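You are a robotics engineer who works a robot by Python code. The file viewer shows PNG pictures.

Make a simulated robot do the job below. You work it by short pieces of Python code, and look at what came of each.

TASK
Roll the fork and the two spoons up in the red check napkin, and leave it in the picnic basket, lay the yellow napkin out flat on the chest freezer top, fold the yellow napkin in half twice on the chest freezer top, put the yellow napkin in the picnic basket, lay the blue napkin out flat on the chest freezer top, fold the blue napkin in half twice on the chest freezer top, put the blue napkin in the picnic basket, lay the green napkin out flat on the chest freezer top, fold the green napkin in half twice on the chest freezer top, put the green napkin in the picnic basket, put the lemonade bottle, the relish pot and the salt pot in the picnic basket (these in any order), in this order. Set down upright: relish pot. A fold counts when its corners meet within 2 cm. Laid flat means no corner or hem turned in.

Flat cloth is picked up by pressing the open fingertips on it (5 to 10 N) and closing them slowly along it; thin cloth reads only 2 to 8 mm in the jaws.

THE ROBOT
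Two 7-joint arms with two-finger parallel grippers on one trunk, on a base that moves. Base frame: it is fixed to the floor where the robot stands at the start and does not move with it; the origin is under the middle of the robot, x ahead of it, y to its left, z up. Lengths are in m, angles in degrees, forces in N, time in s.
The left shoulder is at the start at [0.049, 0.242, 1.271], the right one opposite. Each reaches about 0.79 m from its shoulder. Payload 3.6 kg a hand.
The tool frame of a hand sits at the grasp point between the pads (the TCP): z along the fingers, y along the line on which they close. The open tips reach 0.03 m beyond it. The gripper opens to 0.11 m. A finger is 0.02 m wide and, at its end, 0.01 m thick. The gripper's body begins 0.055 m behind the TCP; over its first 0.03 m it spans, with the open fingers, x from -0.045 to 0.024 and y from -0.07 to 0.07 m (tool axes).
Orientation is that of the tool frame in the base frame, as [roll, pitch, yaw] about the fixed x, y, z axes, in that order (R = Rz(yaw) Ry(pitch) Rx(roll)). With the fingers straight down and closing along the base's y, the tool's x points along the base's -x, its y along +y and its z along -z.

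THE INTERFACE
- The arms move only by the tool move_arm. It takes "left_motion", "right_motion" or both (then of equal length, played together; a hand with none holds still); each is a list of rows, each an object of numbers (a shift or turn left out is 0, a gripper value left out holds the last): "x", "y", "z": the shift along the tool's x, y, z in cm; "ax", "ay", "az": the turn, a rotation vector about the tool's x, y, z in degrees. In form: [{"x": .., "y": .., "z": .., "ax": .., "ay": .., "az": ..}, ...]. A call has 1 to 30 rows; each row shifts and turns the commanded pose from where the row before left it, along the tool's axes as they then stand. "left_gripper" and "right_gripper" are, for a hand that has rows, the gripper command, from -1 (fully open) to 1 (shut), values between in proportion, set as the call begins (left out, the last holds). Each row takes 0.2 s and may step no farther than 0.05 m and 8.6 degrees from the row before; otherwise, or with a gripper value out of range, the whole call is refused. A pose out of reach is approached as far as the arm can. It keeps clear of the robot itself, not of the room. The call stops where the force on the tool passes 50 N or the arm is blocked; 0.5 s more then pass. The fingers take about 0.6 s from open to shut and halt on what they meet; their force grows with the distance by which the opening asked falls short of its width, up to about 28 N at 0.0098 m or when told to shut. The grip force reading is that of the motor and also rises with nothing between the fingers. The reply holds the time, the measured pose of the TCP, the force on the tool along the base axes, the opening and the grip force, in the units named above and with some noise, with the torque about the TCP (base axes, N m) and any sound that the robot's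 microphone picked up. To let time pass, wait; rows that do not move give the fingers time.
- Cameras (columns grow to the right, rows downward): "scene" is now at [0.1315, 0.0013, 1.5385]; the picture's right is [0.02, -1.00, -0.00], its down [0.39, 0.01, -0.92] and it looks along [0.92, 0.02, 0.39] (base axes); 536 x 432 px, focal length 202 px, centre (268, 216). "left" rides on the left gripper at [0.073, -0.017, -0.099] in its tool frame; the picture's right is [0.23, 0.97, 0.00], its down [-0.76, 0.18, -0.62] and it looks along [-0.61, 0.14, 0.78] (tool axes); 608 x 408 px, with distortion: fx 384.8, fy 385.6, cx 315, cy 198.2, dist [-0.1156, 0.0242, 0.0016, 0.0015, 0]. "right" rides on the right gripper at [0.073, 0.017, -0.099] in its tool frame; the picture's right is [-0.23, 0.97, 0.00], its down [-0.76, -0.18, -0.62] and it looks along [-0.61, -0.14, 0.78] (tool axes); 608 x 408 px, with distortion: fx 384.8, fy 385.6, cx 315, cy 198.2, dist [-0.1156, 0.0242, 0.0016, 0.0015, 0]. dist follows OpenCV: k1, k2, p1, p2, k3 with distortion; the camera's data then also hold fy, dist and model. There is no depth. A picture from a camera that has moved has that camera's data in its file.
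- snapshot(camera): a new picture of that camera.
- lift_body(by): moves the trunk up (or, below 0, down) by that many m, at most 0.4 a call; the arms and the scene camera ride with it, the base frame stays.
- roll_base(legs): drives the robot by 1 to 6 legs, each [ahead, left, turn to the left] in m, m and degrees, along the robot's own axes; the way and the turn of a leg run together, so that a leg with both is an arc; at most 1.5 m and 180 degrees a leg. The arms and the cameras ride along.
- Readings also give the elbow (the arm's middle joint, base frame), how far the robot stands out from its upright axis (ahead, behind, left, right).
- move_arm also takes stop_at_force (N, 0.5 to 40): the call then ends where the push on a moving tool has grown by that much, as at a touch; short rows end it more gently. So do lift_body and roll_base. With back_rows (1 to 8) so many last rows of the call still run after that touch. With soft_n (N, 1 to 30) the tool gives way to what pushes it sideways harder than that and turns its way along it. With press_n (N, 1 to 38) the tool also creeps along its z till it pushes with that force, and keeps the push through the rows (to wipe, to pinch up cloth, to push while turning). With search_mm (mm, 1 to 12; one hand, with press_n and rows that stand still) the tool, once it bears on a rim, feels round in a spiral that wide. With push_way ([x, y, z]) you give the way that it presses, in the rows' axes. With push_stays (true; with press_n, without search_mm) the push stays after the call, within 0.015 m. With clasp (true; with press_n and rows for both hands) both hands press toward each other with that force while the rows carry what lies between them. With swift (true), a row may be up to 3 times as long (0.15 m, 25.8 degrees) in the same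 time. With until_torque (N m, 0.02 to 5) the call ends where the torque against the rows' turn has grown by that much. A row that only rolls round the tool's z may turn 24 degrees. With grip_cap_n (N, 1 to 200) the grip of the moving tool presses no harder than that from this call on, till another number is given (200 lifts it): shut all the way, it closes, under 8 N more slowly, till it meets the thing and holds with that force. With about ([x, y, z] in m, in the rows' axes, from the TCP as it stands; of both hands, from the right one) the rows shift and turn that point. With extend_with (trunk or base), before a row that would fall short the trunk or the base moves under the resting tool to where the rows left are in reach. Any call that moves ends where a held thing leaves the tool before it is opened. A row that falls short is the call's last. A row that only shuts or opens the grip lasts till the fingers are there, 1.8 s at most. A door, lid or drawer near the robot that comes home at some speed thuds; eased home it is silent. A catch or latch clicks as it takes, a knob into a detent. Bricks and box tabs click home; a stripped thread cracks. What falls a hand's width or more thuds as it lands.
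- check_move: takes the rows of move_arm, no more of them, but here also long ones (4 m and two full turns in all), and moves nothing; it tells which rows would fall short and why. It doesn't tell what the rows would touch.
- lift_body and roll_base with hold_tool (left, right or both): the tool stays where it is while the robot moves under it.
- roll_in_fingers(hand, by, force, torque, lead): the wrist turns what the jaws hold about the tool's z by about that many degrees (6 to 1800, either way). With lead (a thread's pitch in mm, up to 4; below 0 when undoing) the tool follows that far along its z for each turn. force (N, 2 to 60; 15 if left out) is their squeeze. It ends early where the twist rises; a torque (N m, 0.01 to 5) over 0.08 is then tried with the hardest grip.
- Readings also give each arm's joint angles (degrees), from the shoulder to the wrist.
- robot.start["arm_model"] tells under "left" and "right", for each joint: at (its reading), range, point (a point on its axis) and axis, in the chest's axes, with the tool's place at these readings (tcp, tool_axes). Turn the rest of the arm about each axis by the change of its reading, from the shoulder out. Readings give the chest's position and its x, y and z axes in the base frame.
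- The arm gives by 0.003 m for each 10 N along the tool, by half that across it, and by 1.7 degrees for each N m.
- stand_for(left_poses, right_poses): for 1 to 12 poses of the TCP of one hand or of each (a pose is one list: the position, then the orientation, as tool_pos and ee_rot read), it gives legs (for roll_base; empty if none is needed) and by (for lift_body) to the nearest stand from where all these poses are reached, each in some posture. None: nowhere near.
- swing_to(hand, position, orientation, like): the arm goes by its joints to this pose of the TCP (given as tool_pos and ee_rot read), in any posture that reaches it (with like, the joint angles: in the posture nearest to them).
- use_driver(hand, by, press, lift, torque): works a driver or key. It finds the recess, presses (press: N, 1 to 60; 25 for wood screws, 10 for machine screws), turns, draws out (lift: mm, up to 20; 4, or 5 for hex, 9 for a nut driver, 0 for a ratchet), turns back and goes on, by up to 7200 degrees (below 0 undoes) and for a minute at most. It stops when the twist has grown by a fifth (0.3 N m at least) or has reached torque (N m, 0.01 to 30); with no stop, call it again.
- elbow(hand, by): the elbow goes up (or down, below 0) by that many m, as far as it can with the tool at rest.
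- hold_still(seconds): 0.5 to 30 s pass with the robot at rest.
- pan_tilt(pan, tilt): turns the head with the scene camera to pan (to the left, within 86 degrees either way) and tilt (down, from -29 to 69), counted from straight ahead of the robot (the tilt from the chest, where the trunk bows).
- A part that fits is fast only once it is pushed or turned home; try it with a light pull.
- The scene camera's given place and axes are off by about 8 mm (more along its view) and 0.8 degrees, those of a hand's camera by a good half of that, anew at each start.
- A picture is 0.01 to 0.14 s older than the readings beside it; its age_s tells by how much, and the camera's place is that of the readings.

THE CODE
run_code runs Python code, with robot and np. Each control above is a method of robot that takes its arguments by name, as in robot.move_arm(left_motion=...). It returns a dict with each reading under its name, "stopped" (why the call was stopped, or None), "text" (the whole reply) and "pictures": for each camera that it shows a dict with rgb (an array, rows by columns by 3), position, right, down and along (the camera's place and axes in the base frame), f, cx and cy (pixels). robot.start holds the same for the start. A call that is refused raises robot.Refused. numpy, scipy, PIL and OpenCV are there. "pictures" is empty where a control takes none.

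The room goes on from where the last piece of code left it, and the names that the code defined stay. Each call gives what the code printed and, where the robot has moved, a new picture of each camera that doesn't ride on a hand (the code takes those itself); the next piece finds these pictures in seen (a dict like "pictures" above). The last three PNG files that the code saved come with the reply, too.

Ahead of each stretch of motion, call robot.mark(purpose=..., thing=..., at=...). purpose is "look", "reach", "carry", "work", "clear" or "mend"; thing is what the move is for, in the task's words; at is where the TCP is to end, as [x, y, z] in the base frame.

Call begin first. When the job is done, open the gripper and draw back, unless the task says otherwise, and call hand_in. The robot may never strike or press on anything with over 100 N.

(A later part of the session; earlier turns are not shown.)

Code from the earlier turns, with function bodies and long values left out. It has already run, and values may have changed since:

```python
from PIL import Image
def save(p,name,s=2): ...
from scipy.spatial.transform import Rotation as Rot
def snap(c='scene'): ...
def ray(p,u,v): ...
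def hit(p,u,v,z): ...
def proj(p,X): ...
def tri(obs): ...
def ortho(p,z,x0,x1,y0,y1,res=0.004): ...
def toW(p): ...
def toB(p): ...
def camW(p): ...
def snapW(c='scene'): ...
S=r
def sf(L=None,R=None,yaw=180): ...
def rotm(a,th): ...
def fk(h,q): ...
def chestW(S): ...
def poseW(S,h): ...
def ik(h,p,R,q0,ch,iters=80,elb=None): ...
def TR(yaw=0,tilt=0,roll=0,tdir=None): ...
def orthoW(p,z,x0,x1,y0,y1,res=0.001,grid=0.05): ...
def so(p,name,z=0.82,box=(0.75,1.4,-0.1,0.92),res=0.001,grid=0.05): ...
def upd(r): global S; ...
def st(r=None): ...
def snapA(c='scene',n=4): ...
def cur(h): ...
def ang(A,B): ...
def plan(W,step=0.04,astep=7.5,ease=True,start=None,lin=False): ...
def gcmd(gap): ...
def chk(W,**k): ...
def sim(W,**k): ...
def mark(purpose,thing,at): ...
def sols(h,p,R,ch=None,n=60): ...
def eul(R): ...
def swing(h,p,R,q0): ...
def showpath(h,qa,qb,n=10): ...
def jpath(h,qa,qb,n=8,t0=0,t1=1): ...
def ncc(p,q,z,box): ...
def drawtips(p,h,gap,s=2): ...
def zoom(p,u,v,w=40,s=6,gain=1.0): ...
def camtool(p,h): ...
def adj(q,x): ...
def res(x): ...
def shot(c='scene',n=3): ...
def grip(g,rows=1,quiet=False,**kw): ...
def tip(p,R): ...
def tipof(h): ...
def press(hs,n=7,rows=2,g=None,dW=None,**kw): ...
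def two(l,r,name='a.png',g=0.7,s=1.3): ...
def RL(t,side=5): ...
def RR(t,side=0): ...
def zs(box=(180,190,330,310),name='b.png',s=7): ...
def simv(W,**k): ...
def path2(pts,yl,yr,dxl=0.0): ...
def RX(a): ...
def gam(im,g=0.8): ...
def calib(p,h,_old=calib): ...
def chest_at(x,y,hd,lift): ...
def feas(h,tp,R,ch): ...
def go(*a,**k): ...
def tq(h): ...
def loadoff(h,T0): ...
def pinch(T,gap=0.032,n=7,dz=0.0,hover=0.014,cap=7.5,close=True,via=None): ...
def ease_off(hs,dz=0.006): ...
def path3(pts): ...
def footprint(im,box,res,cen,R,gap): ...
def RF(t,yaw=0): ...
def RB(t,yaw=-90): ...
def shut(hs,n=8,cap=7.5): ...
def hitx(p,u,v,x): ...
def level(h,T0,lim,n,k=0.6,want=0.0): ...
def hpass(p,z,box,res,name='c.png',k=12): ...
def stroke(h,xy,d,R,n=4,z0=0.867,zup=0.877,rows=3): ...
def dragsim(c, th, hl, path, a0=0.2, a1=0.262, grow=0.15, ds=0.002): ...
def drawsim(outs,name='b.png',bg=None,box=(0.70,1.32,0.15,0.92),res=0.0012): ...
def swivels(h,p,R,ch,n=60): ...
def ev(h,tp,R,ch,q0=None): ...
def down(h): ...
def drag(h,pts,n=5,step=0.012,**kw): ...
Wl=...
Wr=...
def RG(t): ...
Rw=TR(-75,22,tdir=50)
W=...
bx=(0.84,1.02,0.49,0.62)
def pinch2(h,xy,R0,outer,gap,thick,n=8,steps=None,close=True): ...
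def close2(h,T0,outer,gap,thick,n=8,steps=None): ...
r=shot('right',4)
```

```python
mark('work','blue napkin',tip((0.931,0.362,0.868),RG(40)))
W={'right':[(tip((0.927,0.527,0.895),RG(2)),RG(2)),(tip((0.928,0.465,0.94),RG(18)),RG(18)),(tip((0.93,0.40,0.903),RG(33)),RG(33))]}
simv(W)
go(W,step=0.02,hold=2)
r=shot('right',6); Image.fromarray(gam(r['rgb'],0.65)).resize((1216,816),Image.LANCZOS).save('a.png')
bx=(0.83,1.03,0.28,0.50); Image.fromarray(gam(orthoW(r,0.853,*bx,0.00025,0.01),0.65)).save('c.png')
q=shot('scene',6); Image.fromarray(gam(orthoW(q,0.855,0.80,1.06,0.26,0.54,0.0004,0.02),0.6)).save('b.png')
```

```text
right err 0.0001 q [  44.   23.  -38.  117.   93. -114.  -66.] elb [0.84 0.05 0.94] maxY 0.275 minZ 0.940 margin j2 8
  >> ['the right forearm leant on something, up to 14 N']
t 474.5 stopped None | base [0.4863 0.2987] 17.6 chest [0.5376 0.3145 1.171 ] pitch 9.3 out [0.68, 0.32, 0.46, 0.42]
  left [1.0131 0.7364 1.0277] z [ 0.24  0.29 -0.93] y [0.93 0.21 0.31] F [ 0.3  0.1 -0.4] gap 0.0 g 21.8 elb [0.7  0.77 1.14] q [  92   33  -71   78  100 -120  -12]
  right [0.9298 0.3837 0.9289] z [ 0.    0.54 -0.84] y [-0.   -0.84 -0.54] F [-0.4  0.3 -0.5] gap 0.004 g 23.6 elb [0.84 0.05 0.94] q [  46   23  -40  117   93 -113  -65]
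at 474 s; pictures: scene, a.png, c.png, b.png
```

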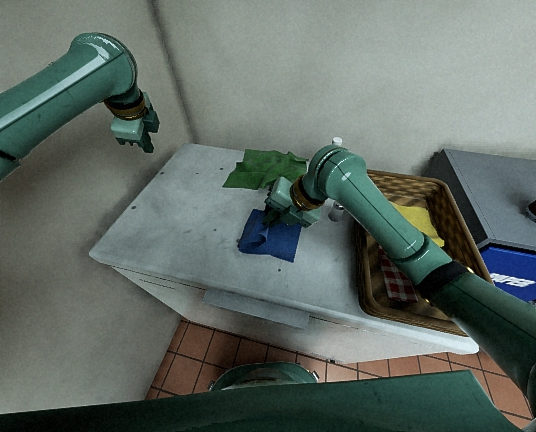

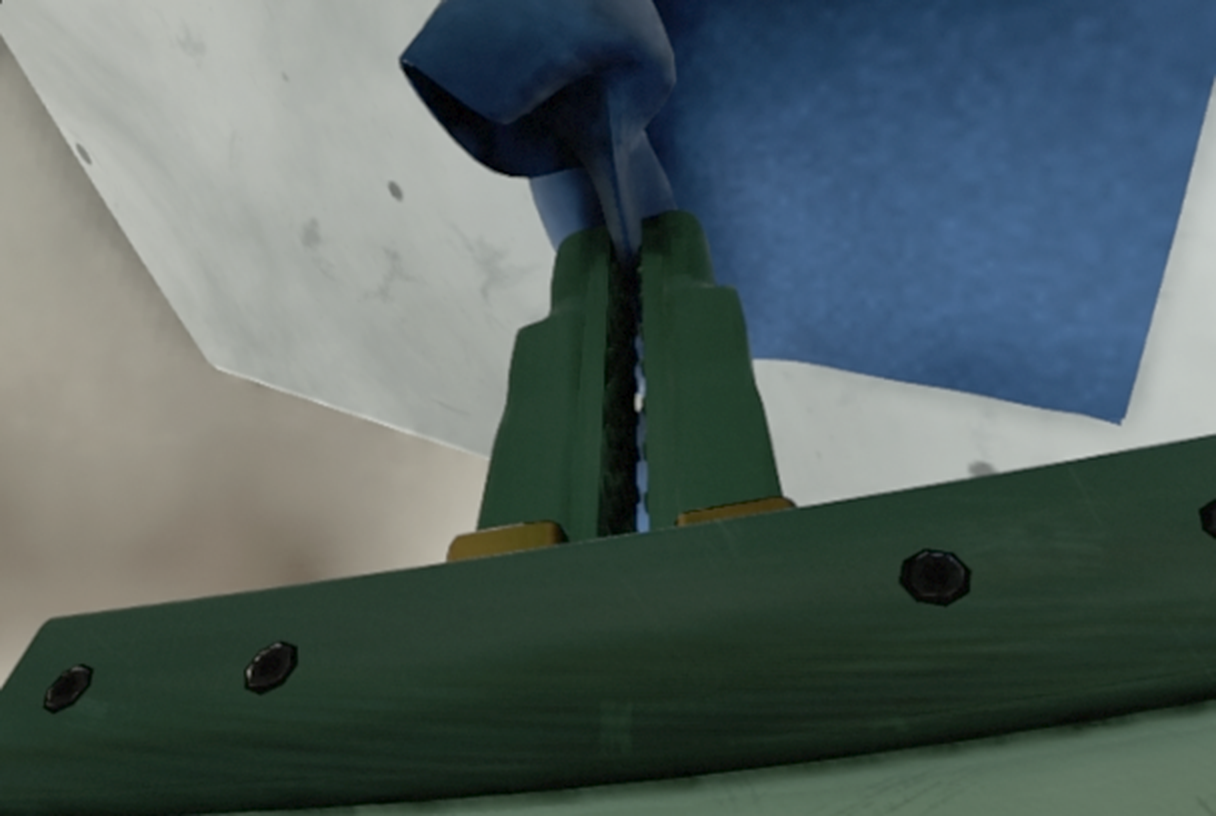

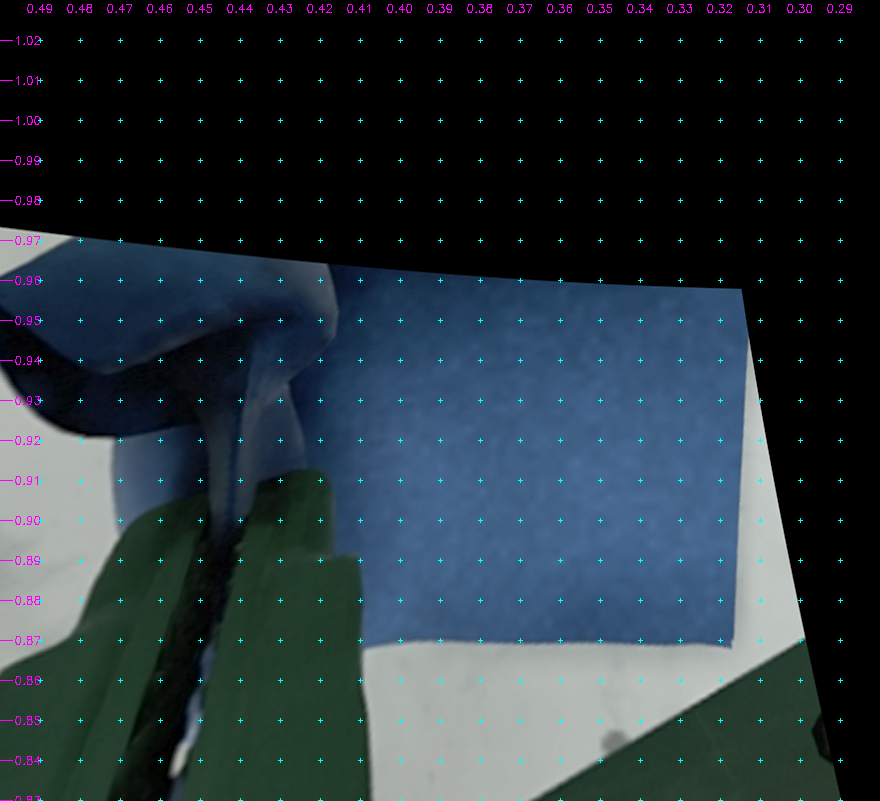

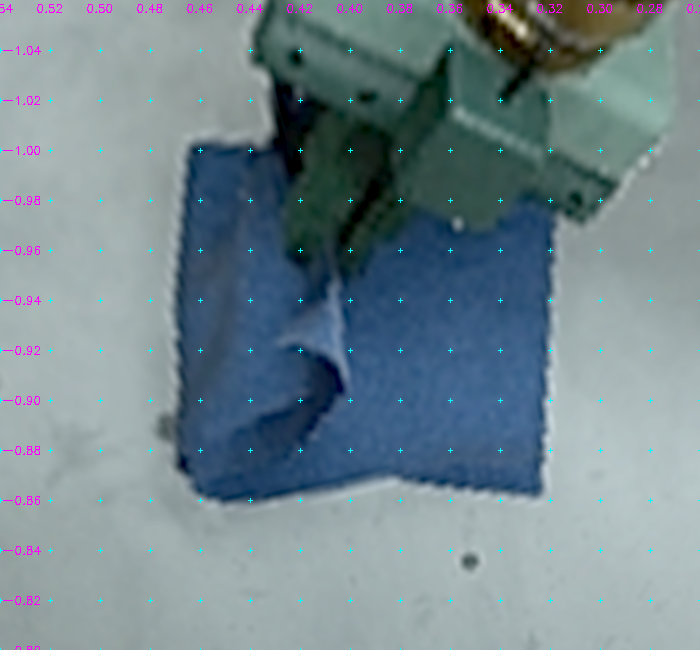

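```python
mark('mend','picnic basket',cur('right')[0])
upd(robot.elbow(hand='right',by=0.16)); st(); print(S['text'][-400:])
q=shot('scene',6); Image.fromarray(gam(orthoW(q,0.86,0.72,1.3,-0.17,0.35,0.0007,0.05),0.8)).save('c.png')
```

```text
t 476.0 stopped None | base [0.4864 0.2987] 17.6 chest [0.5375 0.3143 1.1717] pitch 9.3 out [0.68, 0.32, 0.46, 0.48]
  left [1.0131 0.7363 1.0279] z [ 0.24  0.29 -0.93] y [0.93 0.21 0.31] F [ 0.6  0.3 -0.4] gap 0.0 g 21.7 elb [0.7  0.77 1.14] q [  92   33  -71   78  100 -120  -12]
  right [0.93   0.3835 0.9279] z [ 0.01  0.54 -0.84] y [ 0.   -0.84 -0.54] F [-0.3  0.1 -0.2] gap 0.004 g 24.0 elb [ 0.92 -0.01  1.1 ] q [ 84  41 -88 117  91 -65 -68]
nt angles: [84.4, 40.6, -88.0, 116.9, 91.1, -64.9, -67.6]
right_elbow: [-0.11, -0.9122, 1.104]
trunk travel left (down, up): [-0.284, 0.479]
robot x, y, heading: [0.2435, -0.5162, -78.7]
stands out: [0.68, 0.32, 0.46, 0.48]
chest position: [0.2534, -0.5687, 1.1717]
chest axes: [[0.1912, -0.9681, -0.1619], [0.981, 0.1938, 0.0], [0.0314, -0.1588, 0.9868]]
head pan, tilt: [-4.0, 52.1]
stops so far: 1
at 476 s; pictures: scene, c.png
```

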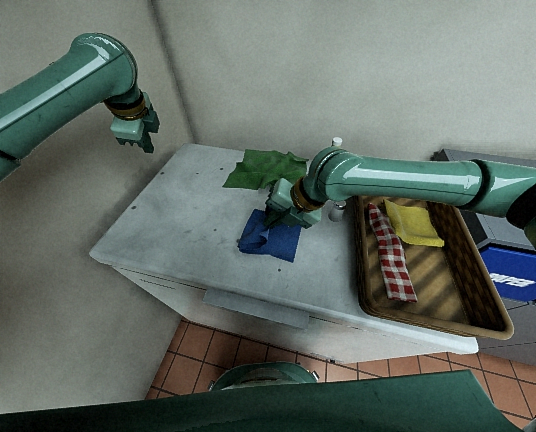

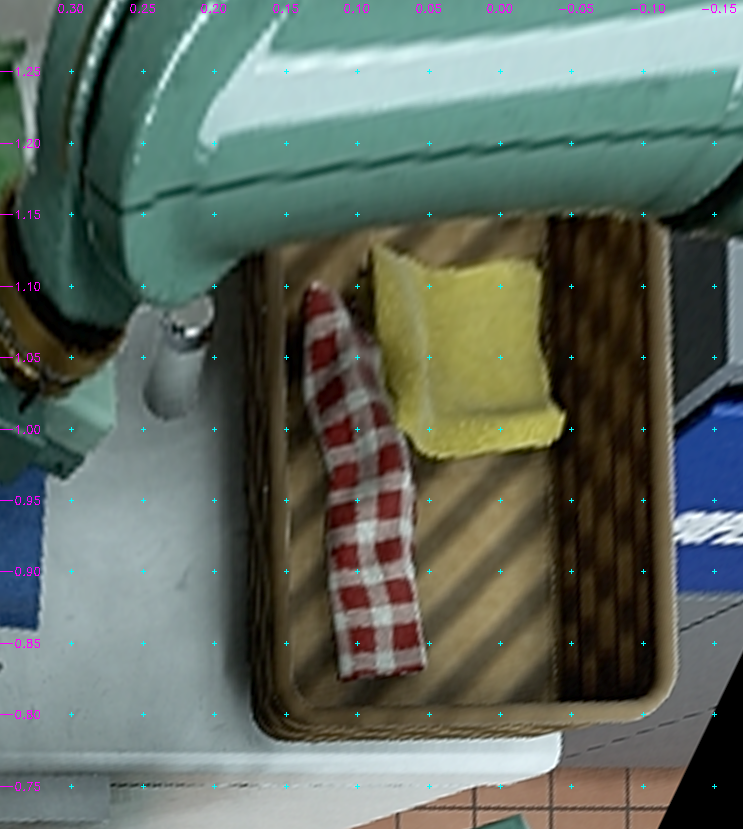

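```python
_go2=go
def elbcheck(W,step=0.04):
    rows,poses=plan(W,step=step)
    for h in W:
        q=np.array(S[h+'_joint angles']); E=[]
        for p,R in poses[h][1:]:
            q,e,pts=ik(h,p,R,q,chestW(S)); E.append(pts[3])
        E=np.array(E)
        if h=='right' and E[:,2].min()<1.035: raise RuntimeError('right elbow low %.3f'%E[:,2].min())
        if h=='left' and (E[:,1].max()>0.803 or E[:,2].min()<0.98): raise RuntimeError('left elbow %.3f %.3f'%(E[:,1].max(),E[:,2].min()))
def go(W,*a,**k):
    elbcheck(W,k.get('step',0.04)); return _go2(W,*a,**k)
mark('work','blue napkin',tip((0.931,0.36,0.868),RG(40)))
W={'right':[(tip((0.931,0.365,0.870),RG(40)),RG(40))]}
simv(W)
go(W,step=0.012,hold=2)
r=shot('right',6); Image.fromarray(gam(r['rgb'],0.65)).resize((1216,816),Image.LANCZOS).save('a.png')
q=shot('scene',8); Image.fromarray(gam(orthoW(q,0.858,0.80,1.06,0.26,0.54,0.0004,0.02),0.55)).save('b.png')
l=shot('left',4); Image.fromarray(gam(l['rgb'],0.65)).resize((1216,816),Image.LANCZOS).save('c.png')
```

```text
right err 0.0 q [ 75.  50. -86. 119.  85. -52. -81.] elb [ 0.89 -0.06  1.08] maxY -0.035 minZ 1.077 margin j4 25
t 477.6 stopped None | base [0.4864 0.2987] 17.6 chest [0.5376 0.3144 1.1717] pitch 9.3 out [0.68, 0.32, 0.46, 0.52]
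  left [1.0131 0.7364 1.0277] z [ 0.24  0.29 -0.93] y [0.93 0.21 0.31] F [ 0.2  0.4 -0.4] gap 0.0 g 21.8 elb [0.7  0.77 1.14] q [  92   33  -71   78  100 -120  -12]
  right [0.9307 0.3461 0.8935] z [-0.    0.64 -0.77] y [-0.   -0.77 -0.64] F [-0.4 -0.  -0.3] gap 0.0038 g 23.9 elb [ 0.89 -0.06  1.08] q [ 75  50 -86 119  86 -52 -80]
at 478 s; pictures: scene, a.png, b.png, c.png
```

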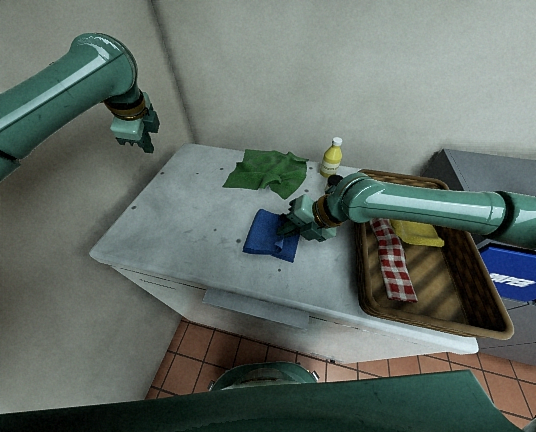

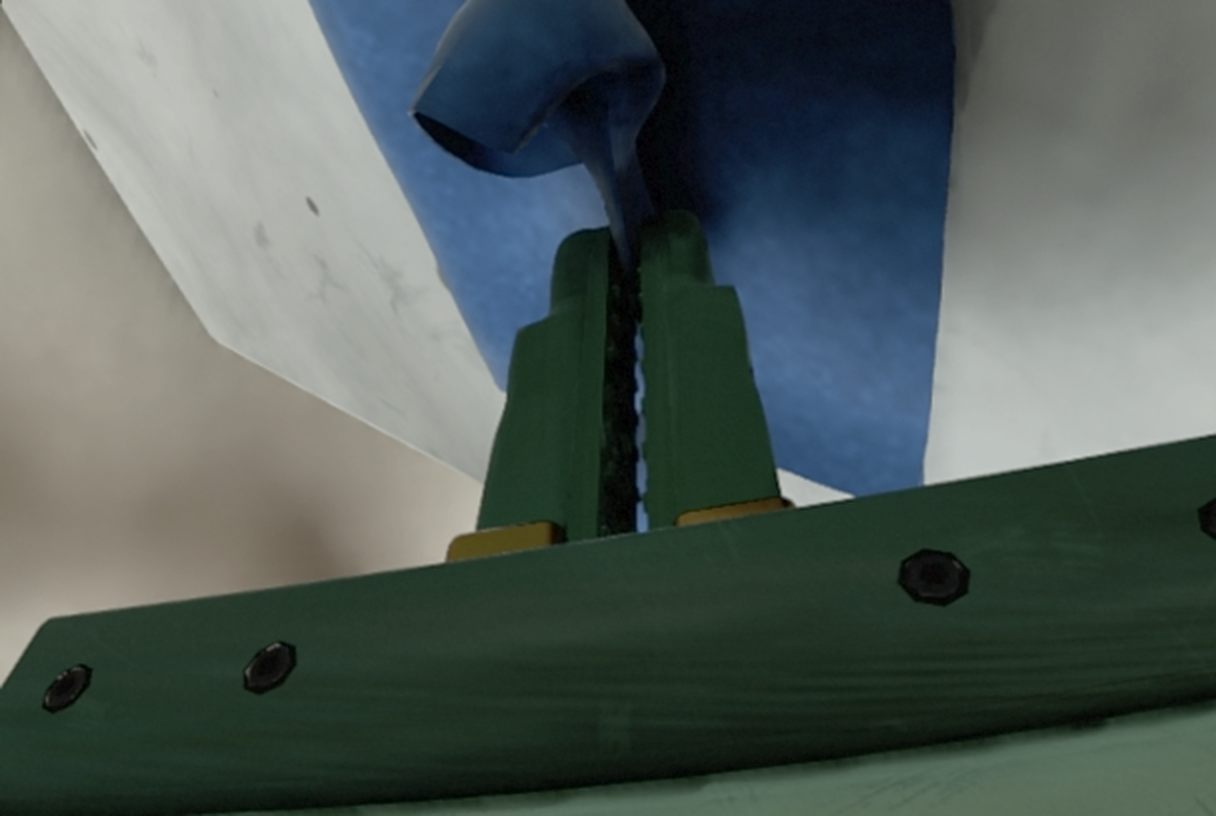

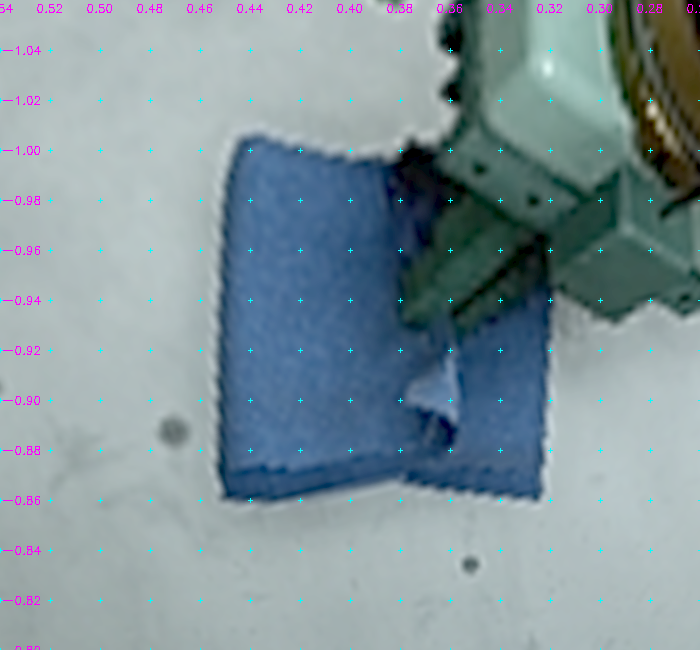

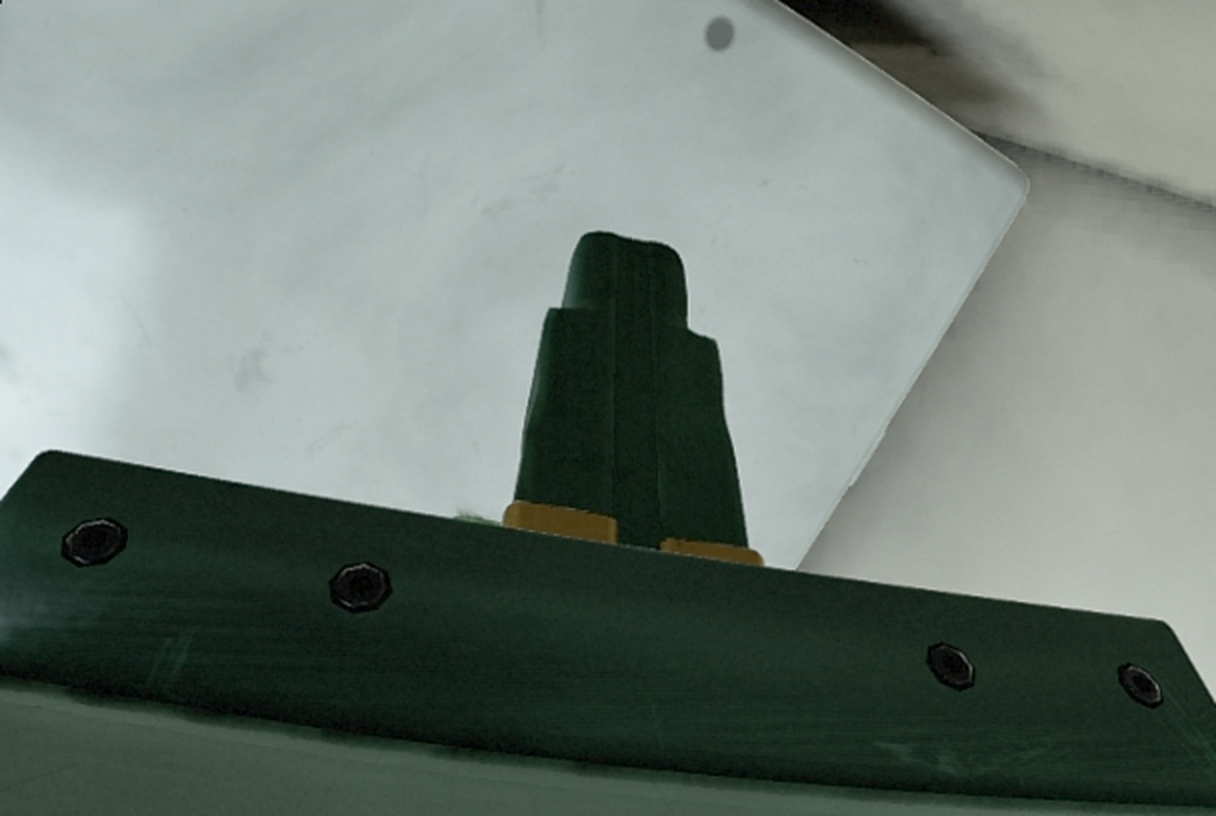

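```python
R=RG(40); p0=tip((0.931,0.362,0.869),R)
go({'right':[(p0,R)]},step=0.012,hold=1,quiet=True)
mark('clear','blue napkin',tip((0.885,0.31,0.905),RG(5)))
grip({'right':0.02},rows=2,quiet=True)
W={'right':[(p0-0.03*R[:,2]+[0,-0.008,-0.005],R),(tip((0.925,0.31,0.905),RG(30)),RG(30)),(tip((0.88,0.315,0.91),RG(5)),RG(5))]}
simv(W)
go(W,step=0.014,hold=3)
r=shot('right',8); Image.fromarray(gam(r['rgb'],0.65)).resize((1216,816),Image.LANCZOS).save('a.png')
q=shot('scene',8); Image.fromarray(gam(orthoW(q,0.858,0.80,1.06,0.26,0.54,0.0004,0.02),0.55)).save('b.png')
Image.fromarray(gam(orthoW(r,0.856,0.83,0.95,0.28,0.40,0.00015,0.01),0.6)).save('c.png')
```

```text
right err 0.0 q [ 99.  37. -98. 125. 112. -94. -45.] elb [0.93 0.01 1.17] maxY 0.013 minZ 1.086 margin j4 17
t 481.6 stopped None | base [0.4864 0.2987] 17.6 chest [0.5376 0.3143 1.1717] pitch 9.3 out [0.68, 0.32, 0.46, 0.47]
  left [1.0131 0.7362 1.0278] z [ 0.24  0.29 -0.93] y [0.93 0.21 0.31] F [ 0.2  0.1 -0.4] gap 0.0 g 21.6 elb [0.7  0.77 1.14] q [  92   33  -71   78  100 -120  -12]
  right [0.8788 0.3123 0.9396] z [ 0.01  0.09 -1.  ] y [-0.   -1.   -0.09] F [-0.1 -0.  -0.5] gap 0.0197 g 0.1 elb [0.93 0.01 1.16] q [100  37 -98 126 112 -94 -44]
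at 482 s; pictures: scene, a.png, b.png, c.png
```

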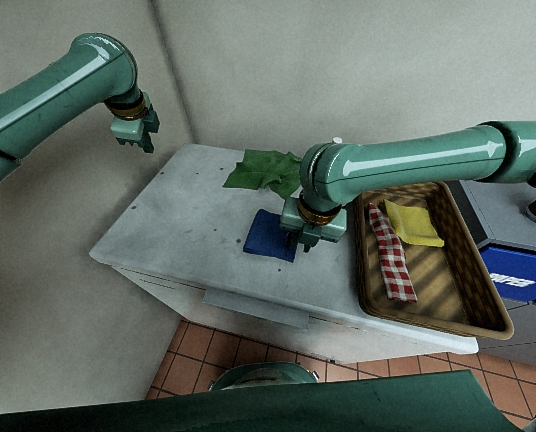

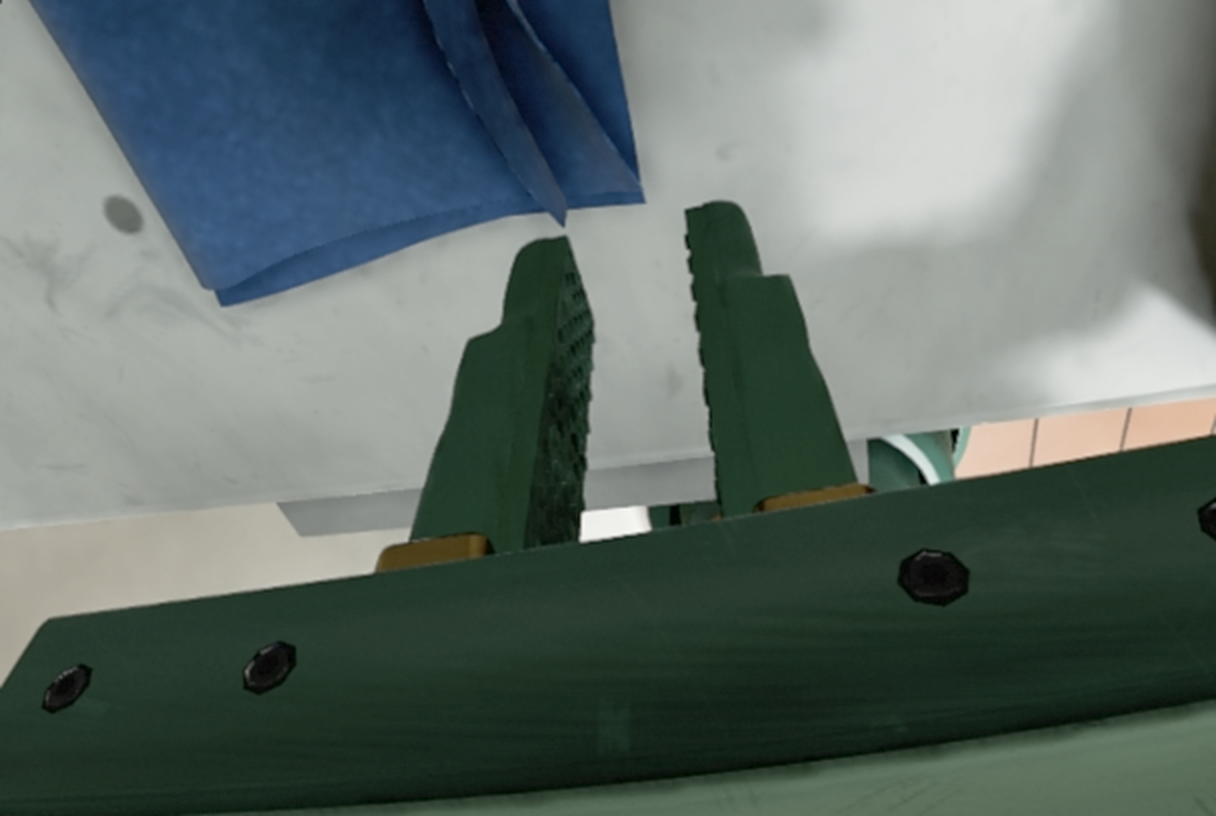

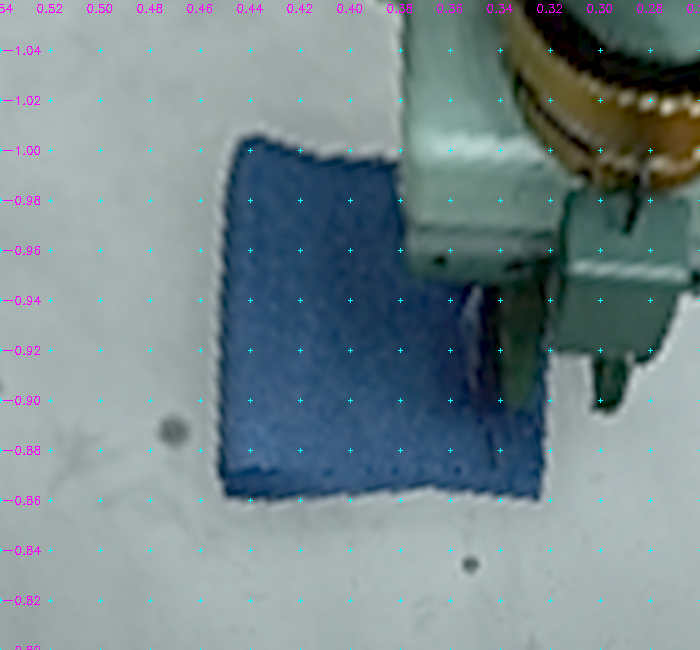

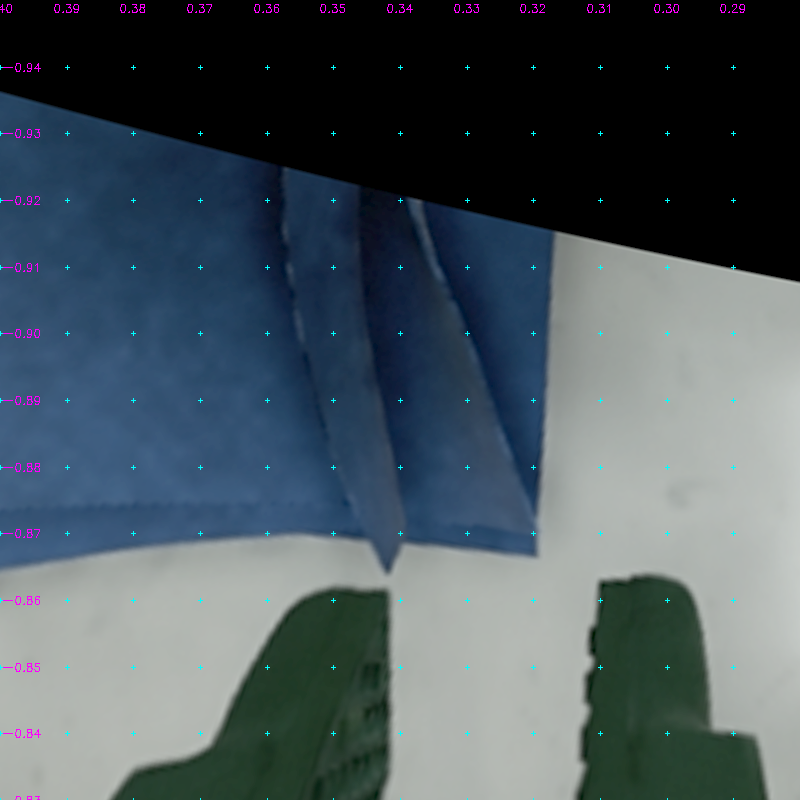

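```python
R=TR(180)
def tipover(x,yb,n=7,R=R,z=0.852):
    go({'right':[(tip((x,yb+0.028,z+0.040),R),R),(tip((x,yb+0.024,z+0.021),R),R),(tip((x,yb+0.006,z+0.018),R),R),(tip((x,yb-0.003,z+0.010),R),R),(tip((x,yb-0.004,z+0.004),R),R)]},grip={'right':0.0},step=0.012,hold=1,quiet=True)
    press(['right'],n,rows=3)
mark('work','blue napkin',tip((0.885,0.336,0.855),R))
go({'right':[(tip((0.92,0.355,0.90),R),R)]},grip={'right':0.0},step=0.02,quiet=True)
tipover(0.922,0.344)
p,Rc=cur('right')
go({'right':[(p+[0,0,0.025],Rc),(tip((0.89,0.36,0.895),R),R)]},step=0.02,hold=1,quiet=True)
r=shot('right',6); Image.fromarray(gam(r['rgb'],0.65)).resize((1216,816),Image.LANCZOS).save('a.png')
Image.fromarray(gam(orthoW(r,0.856,0.83,0.95,0.28,0.40,0.00015,0.01),0.6)).save('c.png')
```

```text
press [('right', array([0.9219, 0.3401, 0.8542]), array([-0.7, -1.1,  8.3]), 0.0, 22.4)] None 485.8
at 487 s; pictures: scene, a.png, c.png
```

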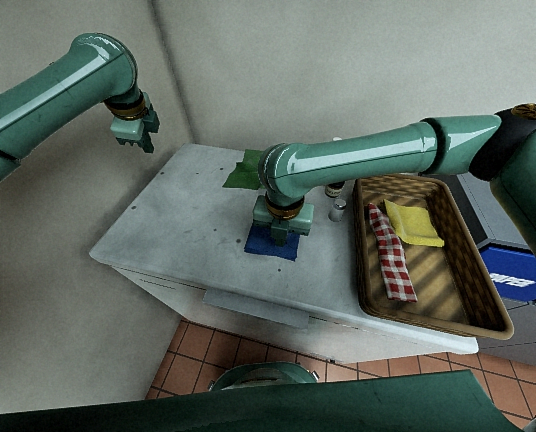

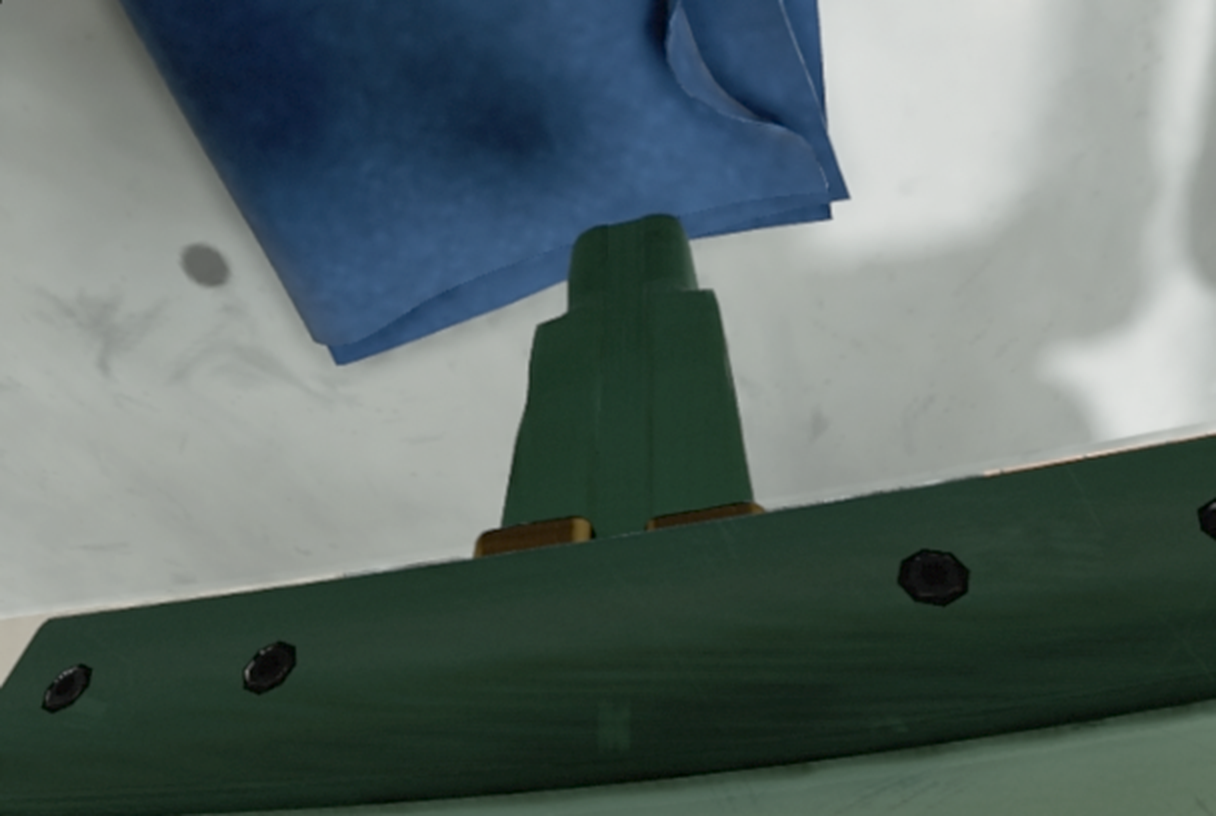

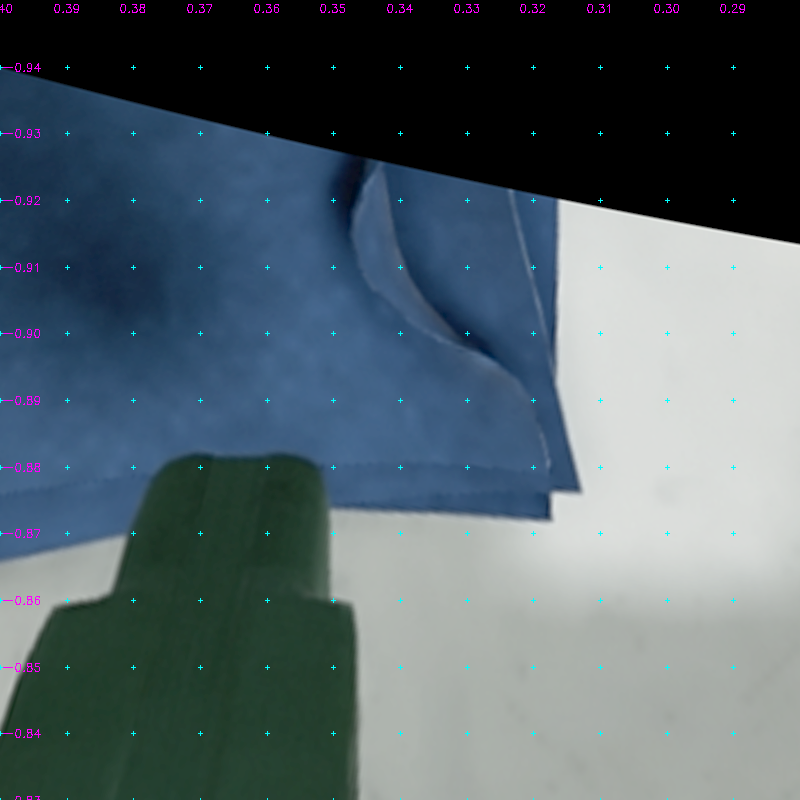

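```python
upd(robot.hold_still(seconds=0.5))
mark('reach','blue napkin',tip((0.937,0.337,0.854),R))
go({'right':[(tip((0.937,0.337,0.888),R),R)]},grip={'right':0.048},step=0.02,hold=2,quiet=True)
r=shot('right',6); Image.fromarray(gam(r['rgb'],0.6)).resize((1216,816),Image.LANCZOS).save('a.png')
bx=(0.86,0.99,0.28,0.40); Image.fromarray(footprint(gam(orthoW(r,0.854,*bx,0.00015,0.01),0.55),bx,0.00015,(0.937,0.337),R,0.048)).save('c.png')
q=shot('scene',8); Image.fromarray(gam(orthoW(q,0.858,0.80,1.06,0.26,0.54,0.0004,0.02),0.55)).save('b.png')
```

```text
at 489 s; pictures: scene, a.png, c.png, b.png
```

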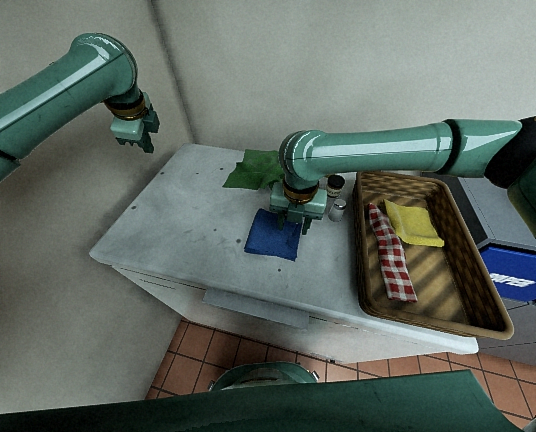

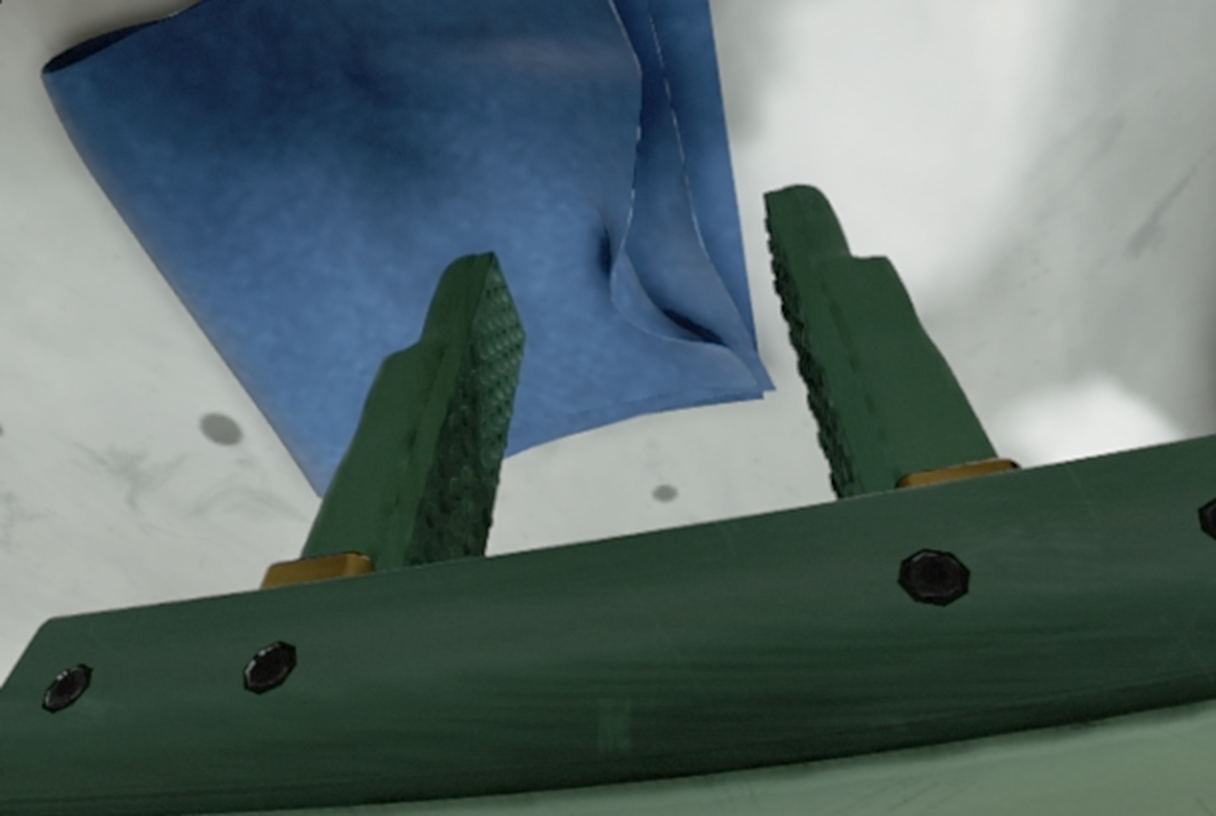

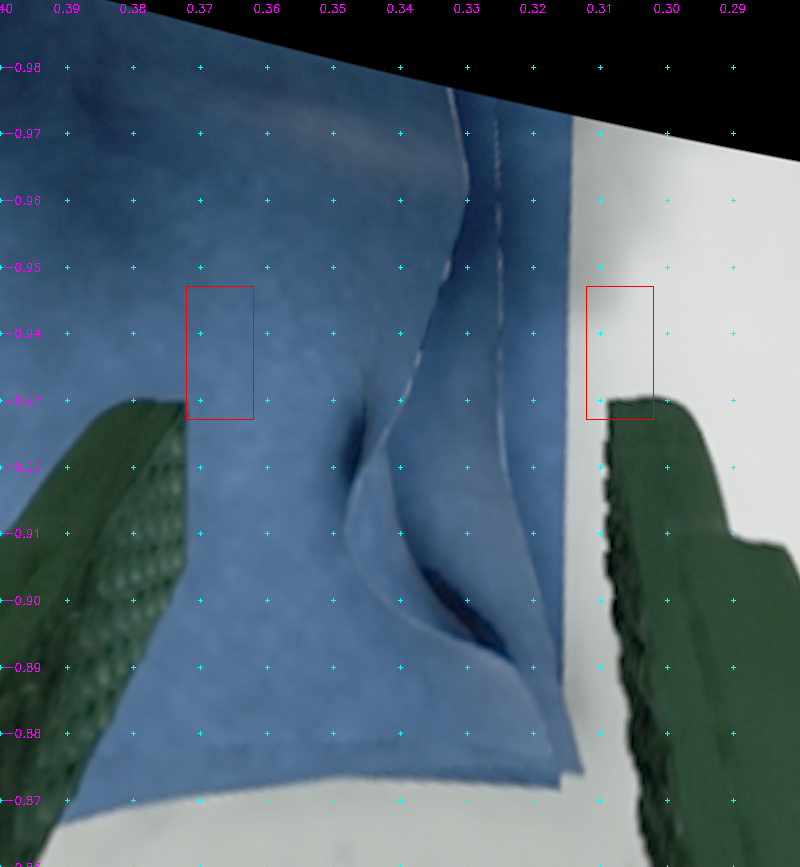

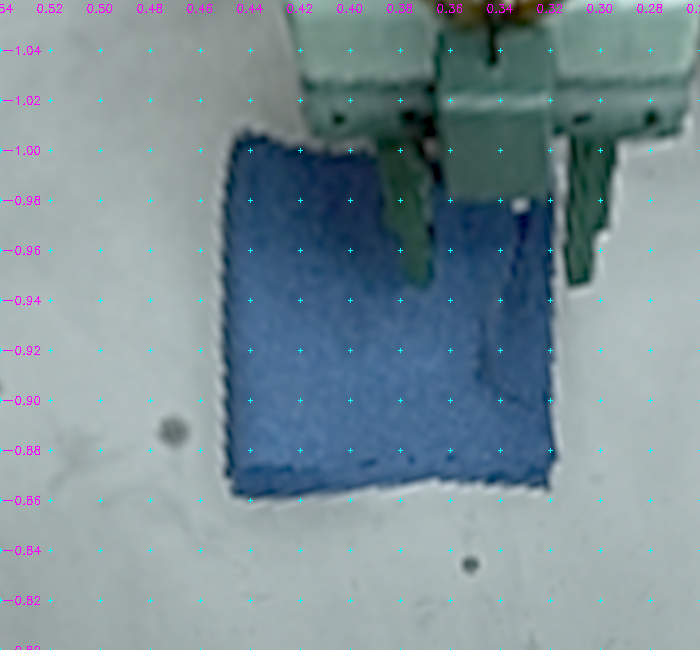

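```python
T0=pinch2('right',(0.935,0.3372),TR(180),+1,0.048,0.0024,n=8,steps=[0.037,0.027,0.017])
mark('carry','blue napkin',tip((1.04,0.03,0.895),RR(36)))
go({'right':[(tip((0.935,0.348,0.895),RG(5)),RG(5))]},step=0.015,hold=2,quiet=True)
r=shot('right',6); Image.fromarray(gam(r['rgb'],0.6)).resize((1216,816),Image.LANCZOS).save('a.png')
q=shot('scene',8); Image.fromarray(gam(orthoW(q,0.858,0.80,1.06,0.26,0.54,0.0004,0.02),0.55)).save('b.png')
```

```text
press [('right', array([0.9352, 0.3377, 0.8523]), array([ 0.5, -1.1, 11.2]), 0.0479, 0.2)] None 491.5
  load (+ = on outer) 0.0099
  g 0.0363 z 0.8525 load 0.0009 492.2
  g 0.0277 z 0.8527 load -0.0008 492.9
  g 0.017 z 0.8527 load 0.0012 493.6
  g 0.0032 z 0.8536 load -0.0039 494.5
eased [('right', array([0.9344, 0.3367, 0.8562]), 0.0032, 28.5)]
at 497 s; pictures: scene, a.png, b.png
```

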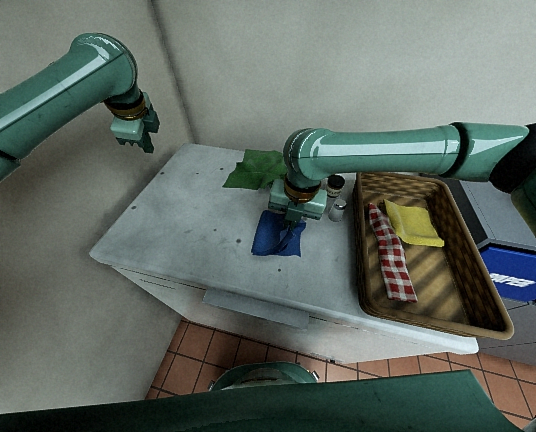

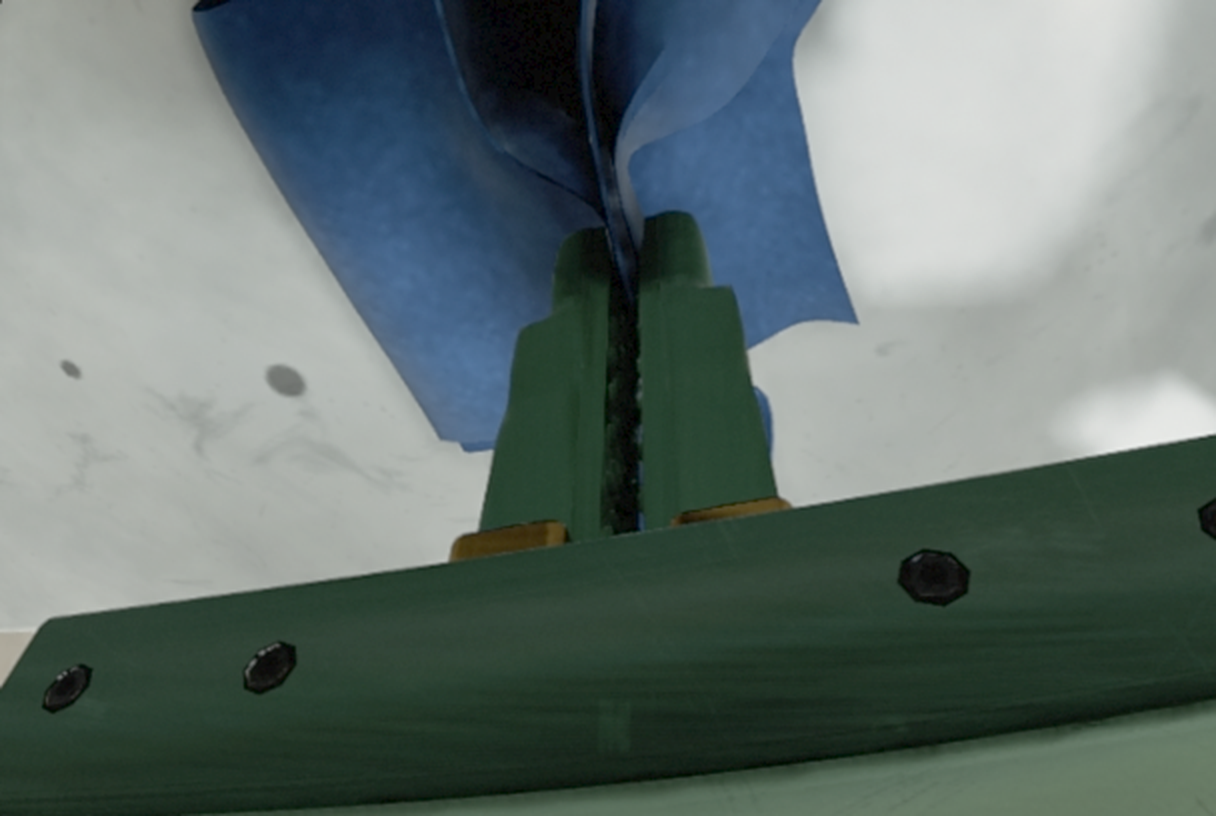

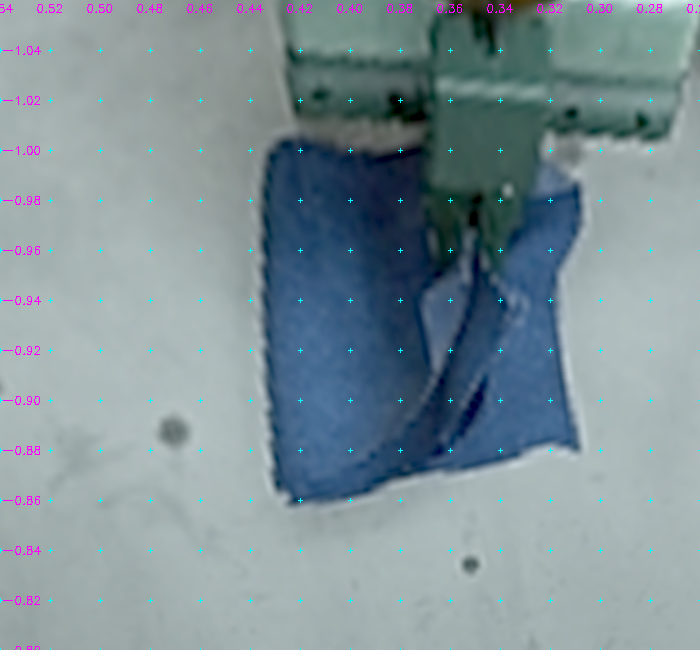

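```python
def chkfull(W):
    rows,_=plan(W,step=0.15,astep=25)
    t=robot.check_move(**{h+'_motion':r for h,r in rows.items()})
    return t['text'] if isinstance(t,dict) else t
for y,tl,az in [(0.36,35,0),(0.30,35,0),(0.27,30,0),(0.27,22,0),(0.30,35,40)]:
    Rg=Rot.from_euler('z',az,degrees=True).as_matrix()@RR(tl)
    W={'right':[(tip((0.86,y,0.92),RR(5)),RR(5)),(tip((0.755,y,0.848),Rg),Rg)]}
    print(y,tl,az,chkfull(W)[:600]); print()
save(q,'c.png',2)
```

```text
0.36 35 0 right hand would fall short: row 5, 6 (row 5: the arm would meet the robot's body; short by 0.006 m and 1.0 degrees; the last pose is in reach with the trunk moved by 0.2 m; with extend_with the robot looks for a place from which the rows are in reach)

0.3 35 0 right hand would fall short: row 5, 6 (row 5: the arm would meet the robot's body; short by 0.006 m and 1.0 degrees; the last pose is in reach with the trunk moved by 0.2 m; with extend_with the robot looks for a place from which the rows are in reach)

0.27 30 0 right hand would fall short: row 5, 6 (row 5: joint 4 at its end (1 is at the shoulder); short by 0.035 m and 7.0 degrees; the last pose is in reach with the trunk moved by 0.2 m; with extend_with the robot looks for a place from which the rows are in reach)

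0.27 22 0 right hand would fall short: row 5, 6 (row 5: joint 4 at its end (1 is at the shoulder); short by 0.025 m and 4.0 degrees; the last pose is in reach with the trunk moved by 0.15 m; with extend_with the robot looks for a place from which the rows are in reach)

0.3 35 40 right hand would fall short: row 6, 7 (row 6: joint 4 at its end (1 is at the shoulder); short by 0.063 m and 20.0 degrees; the last pose is in reach with the trunk moved by 0.15 m; with extend_with the robot looks for a place from which the rows are in reach)
at 497 s; pictures: scene, c.png
```

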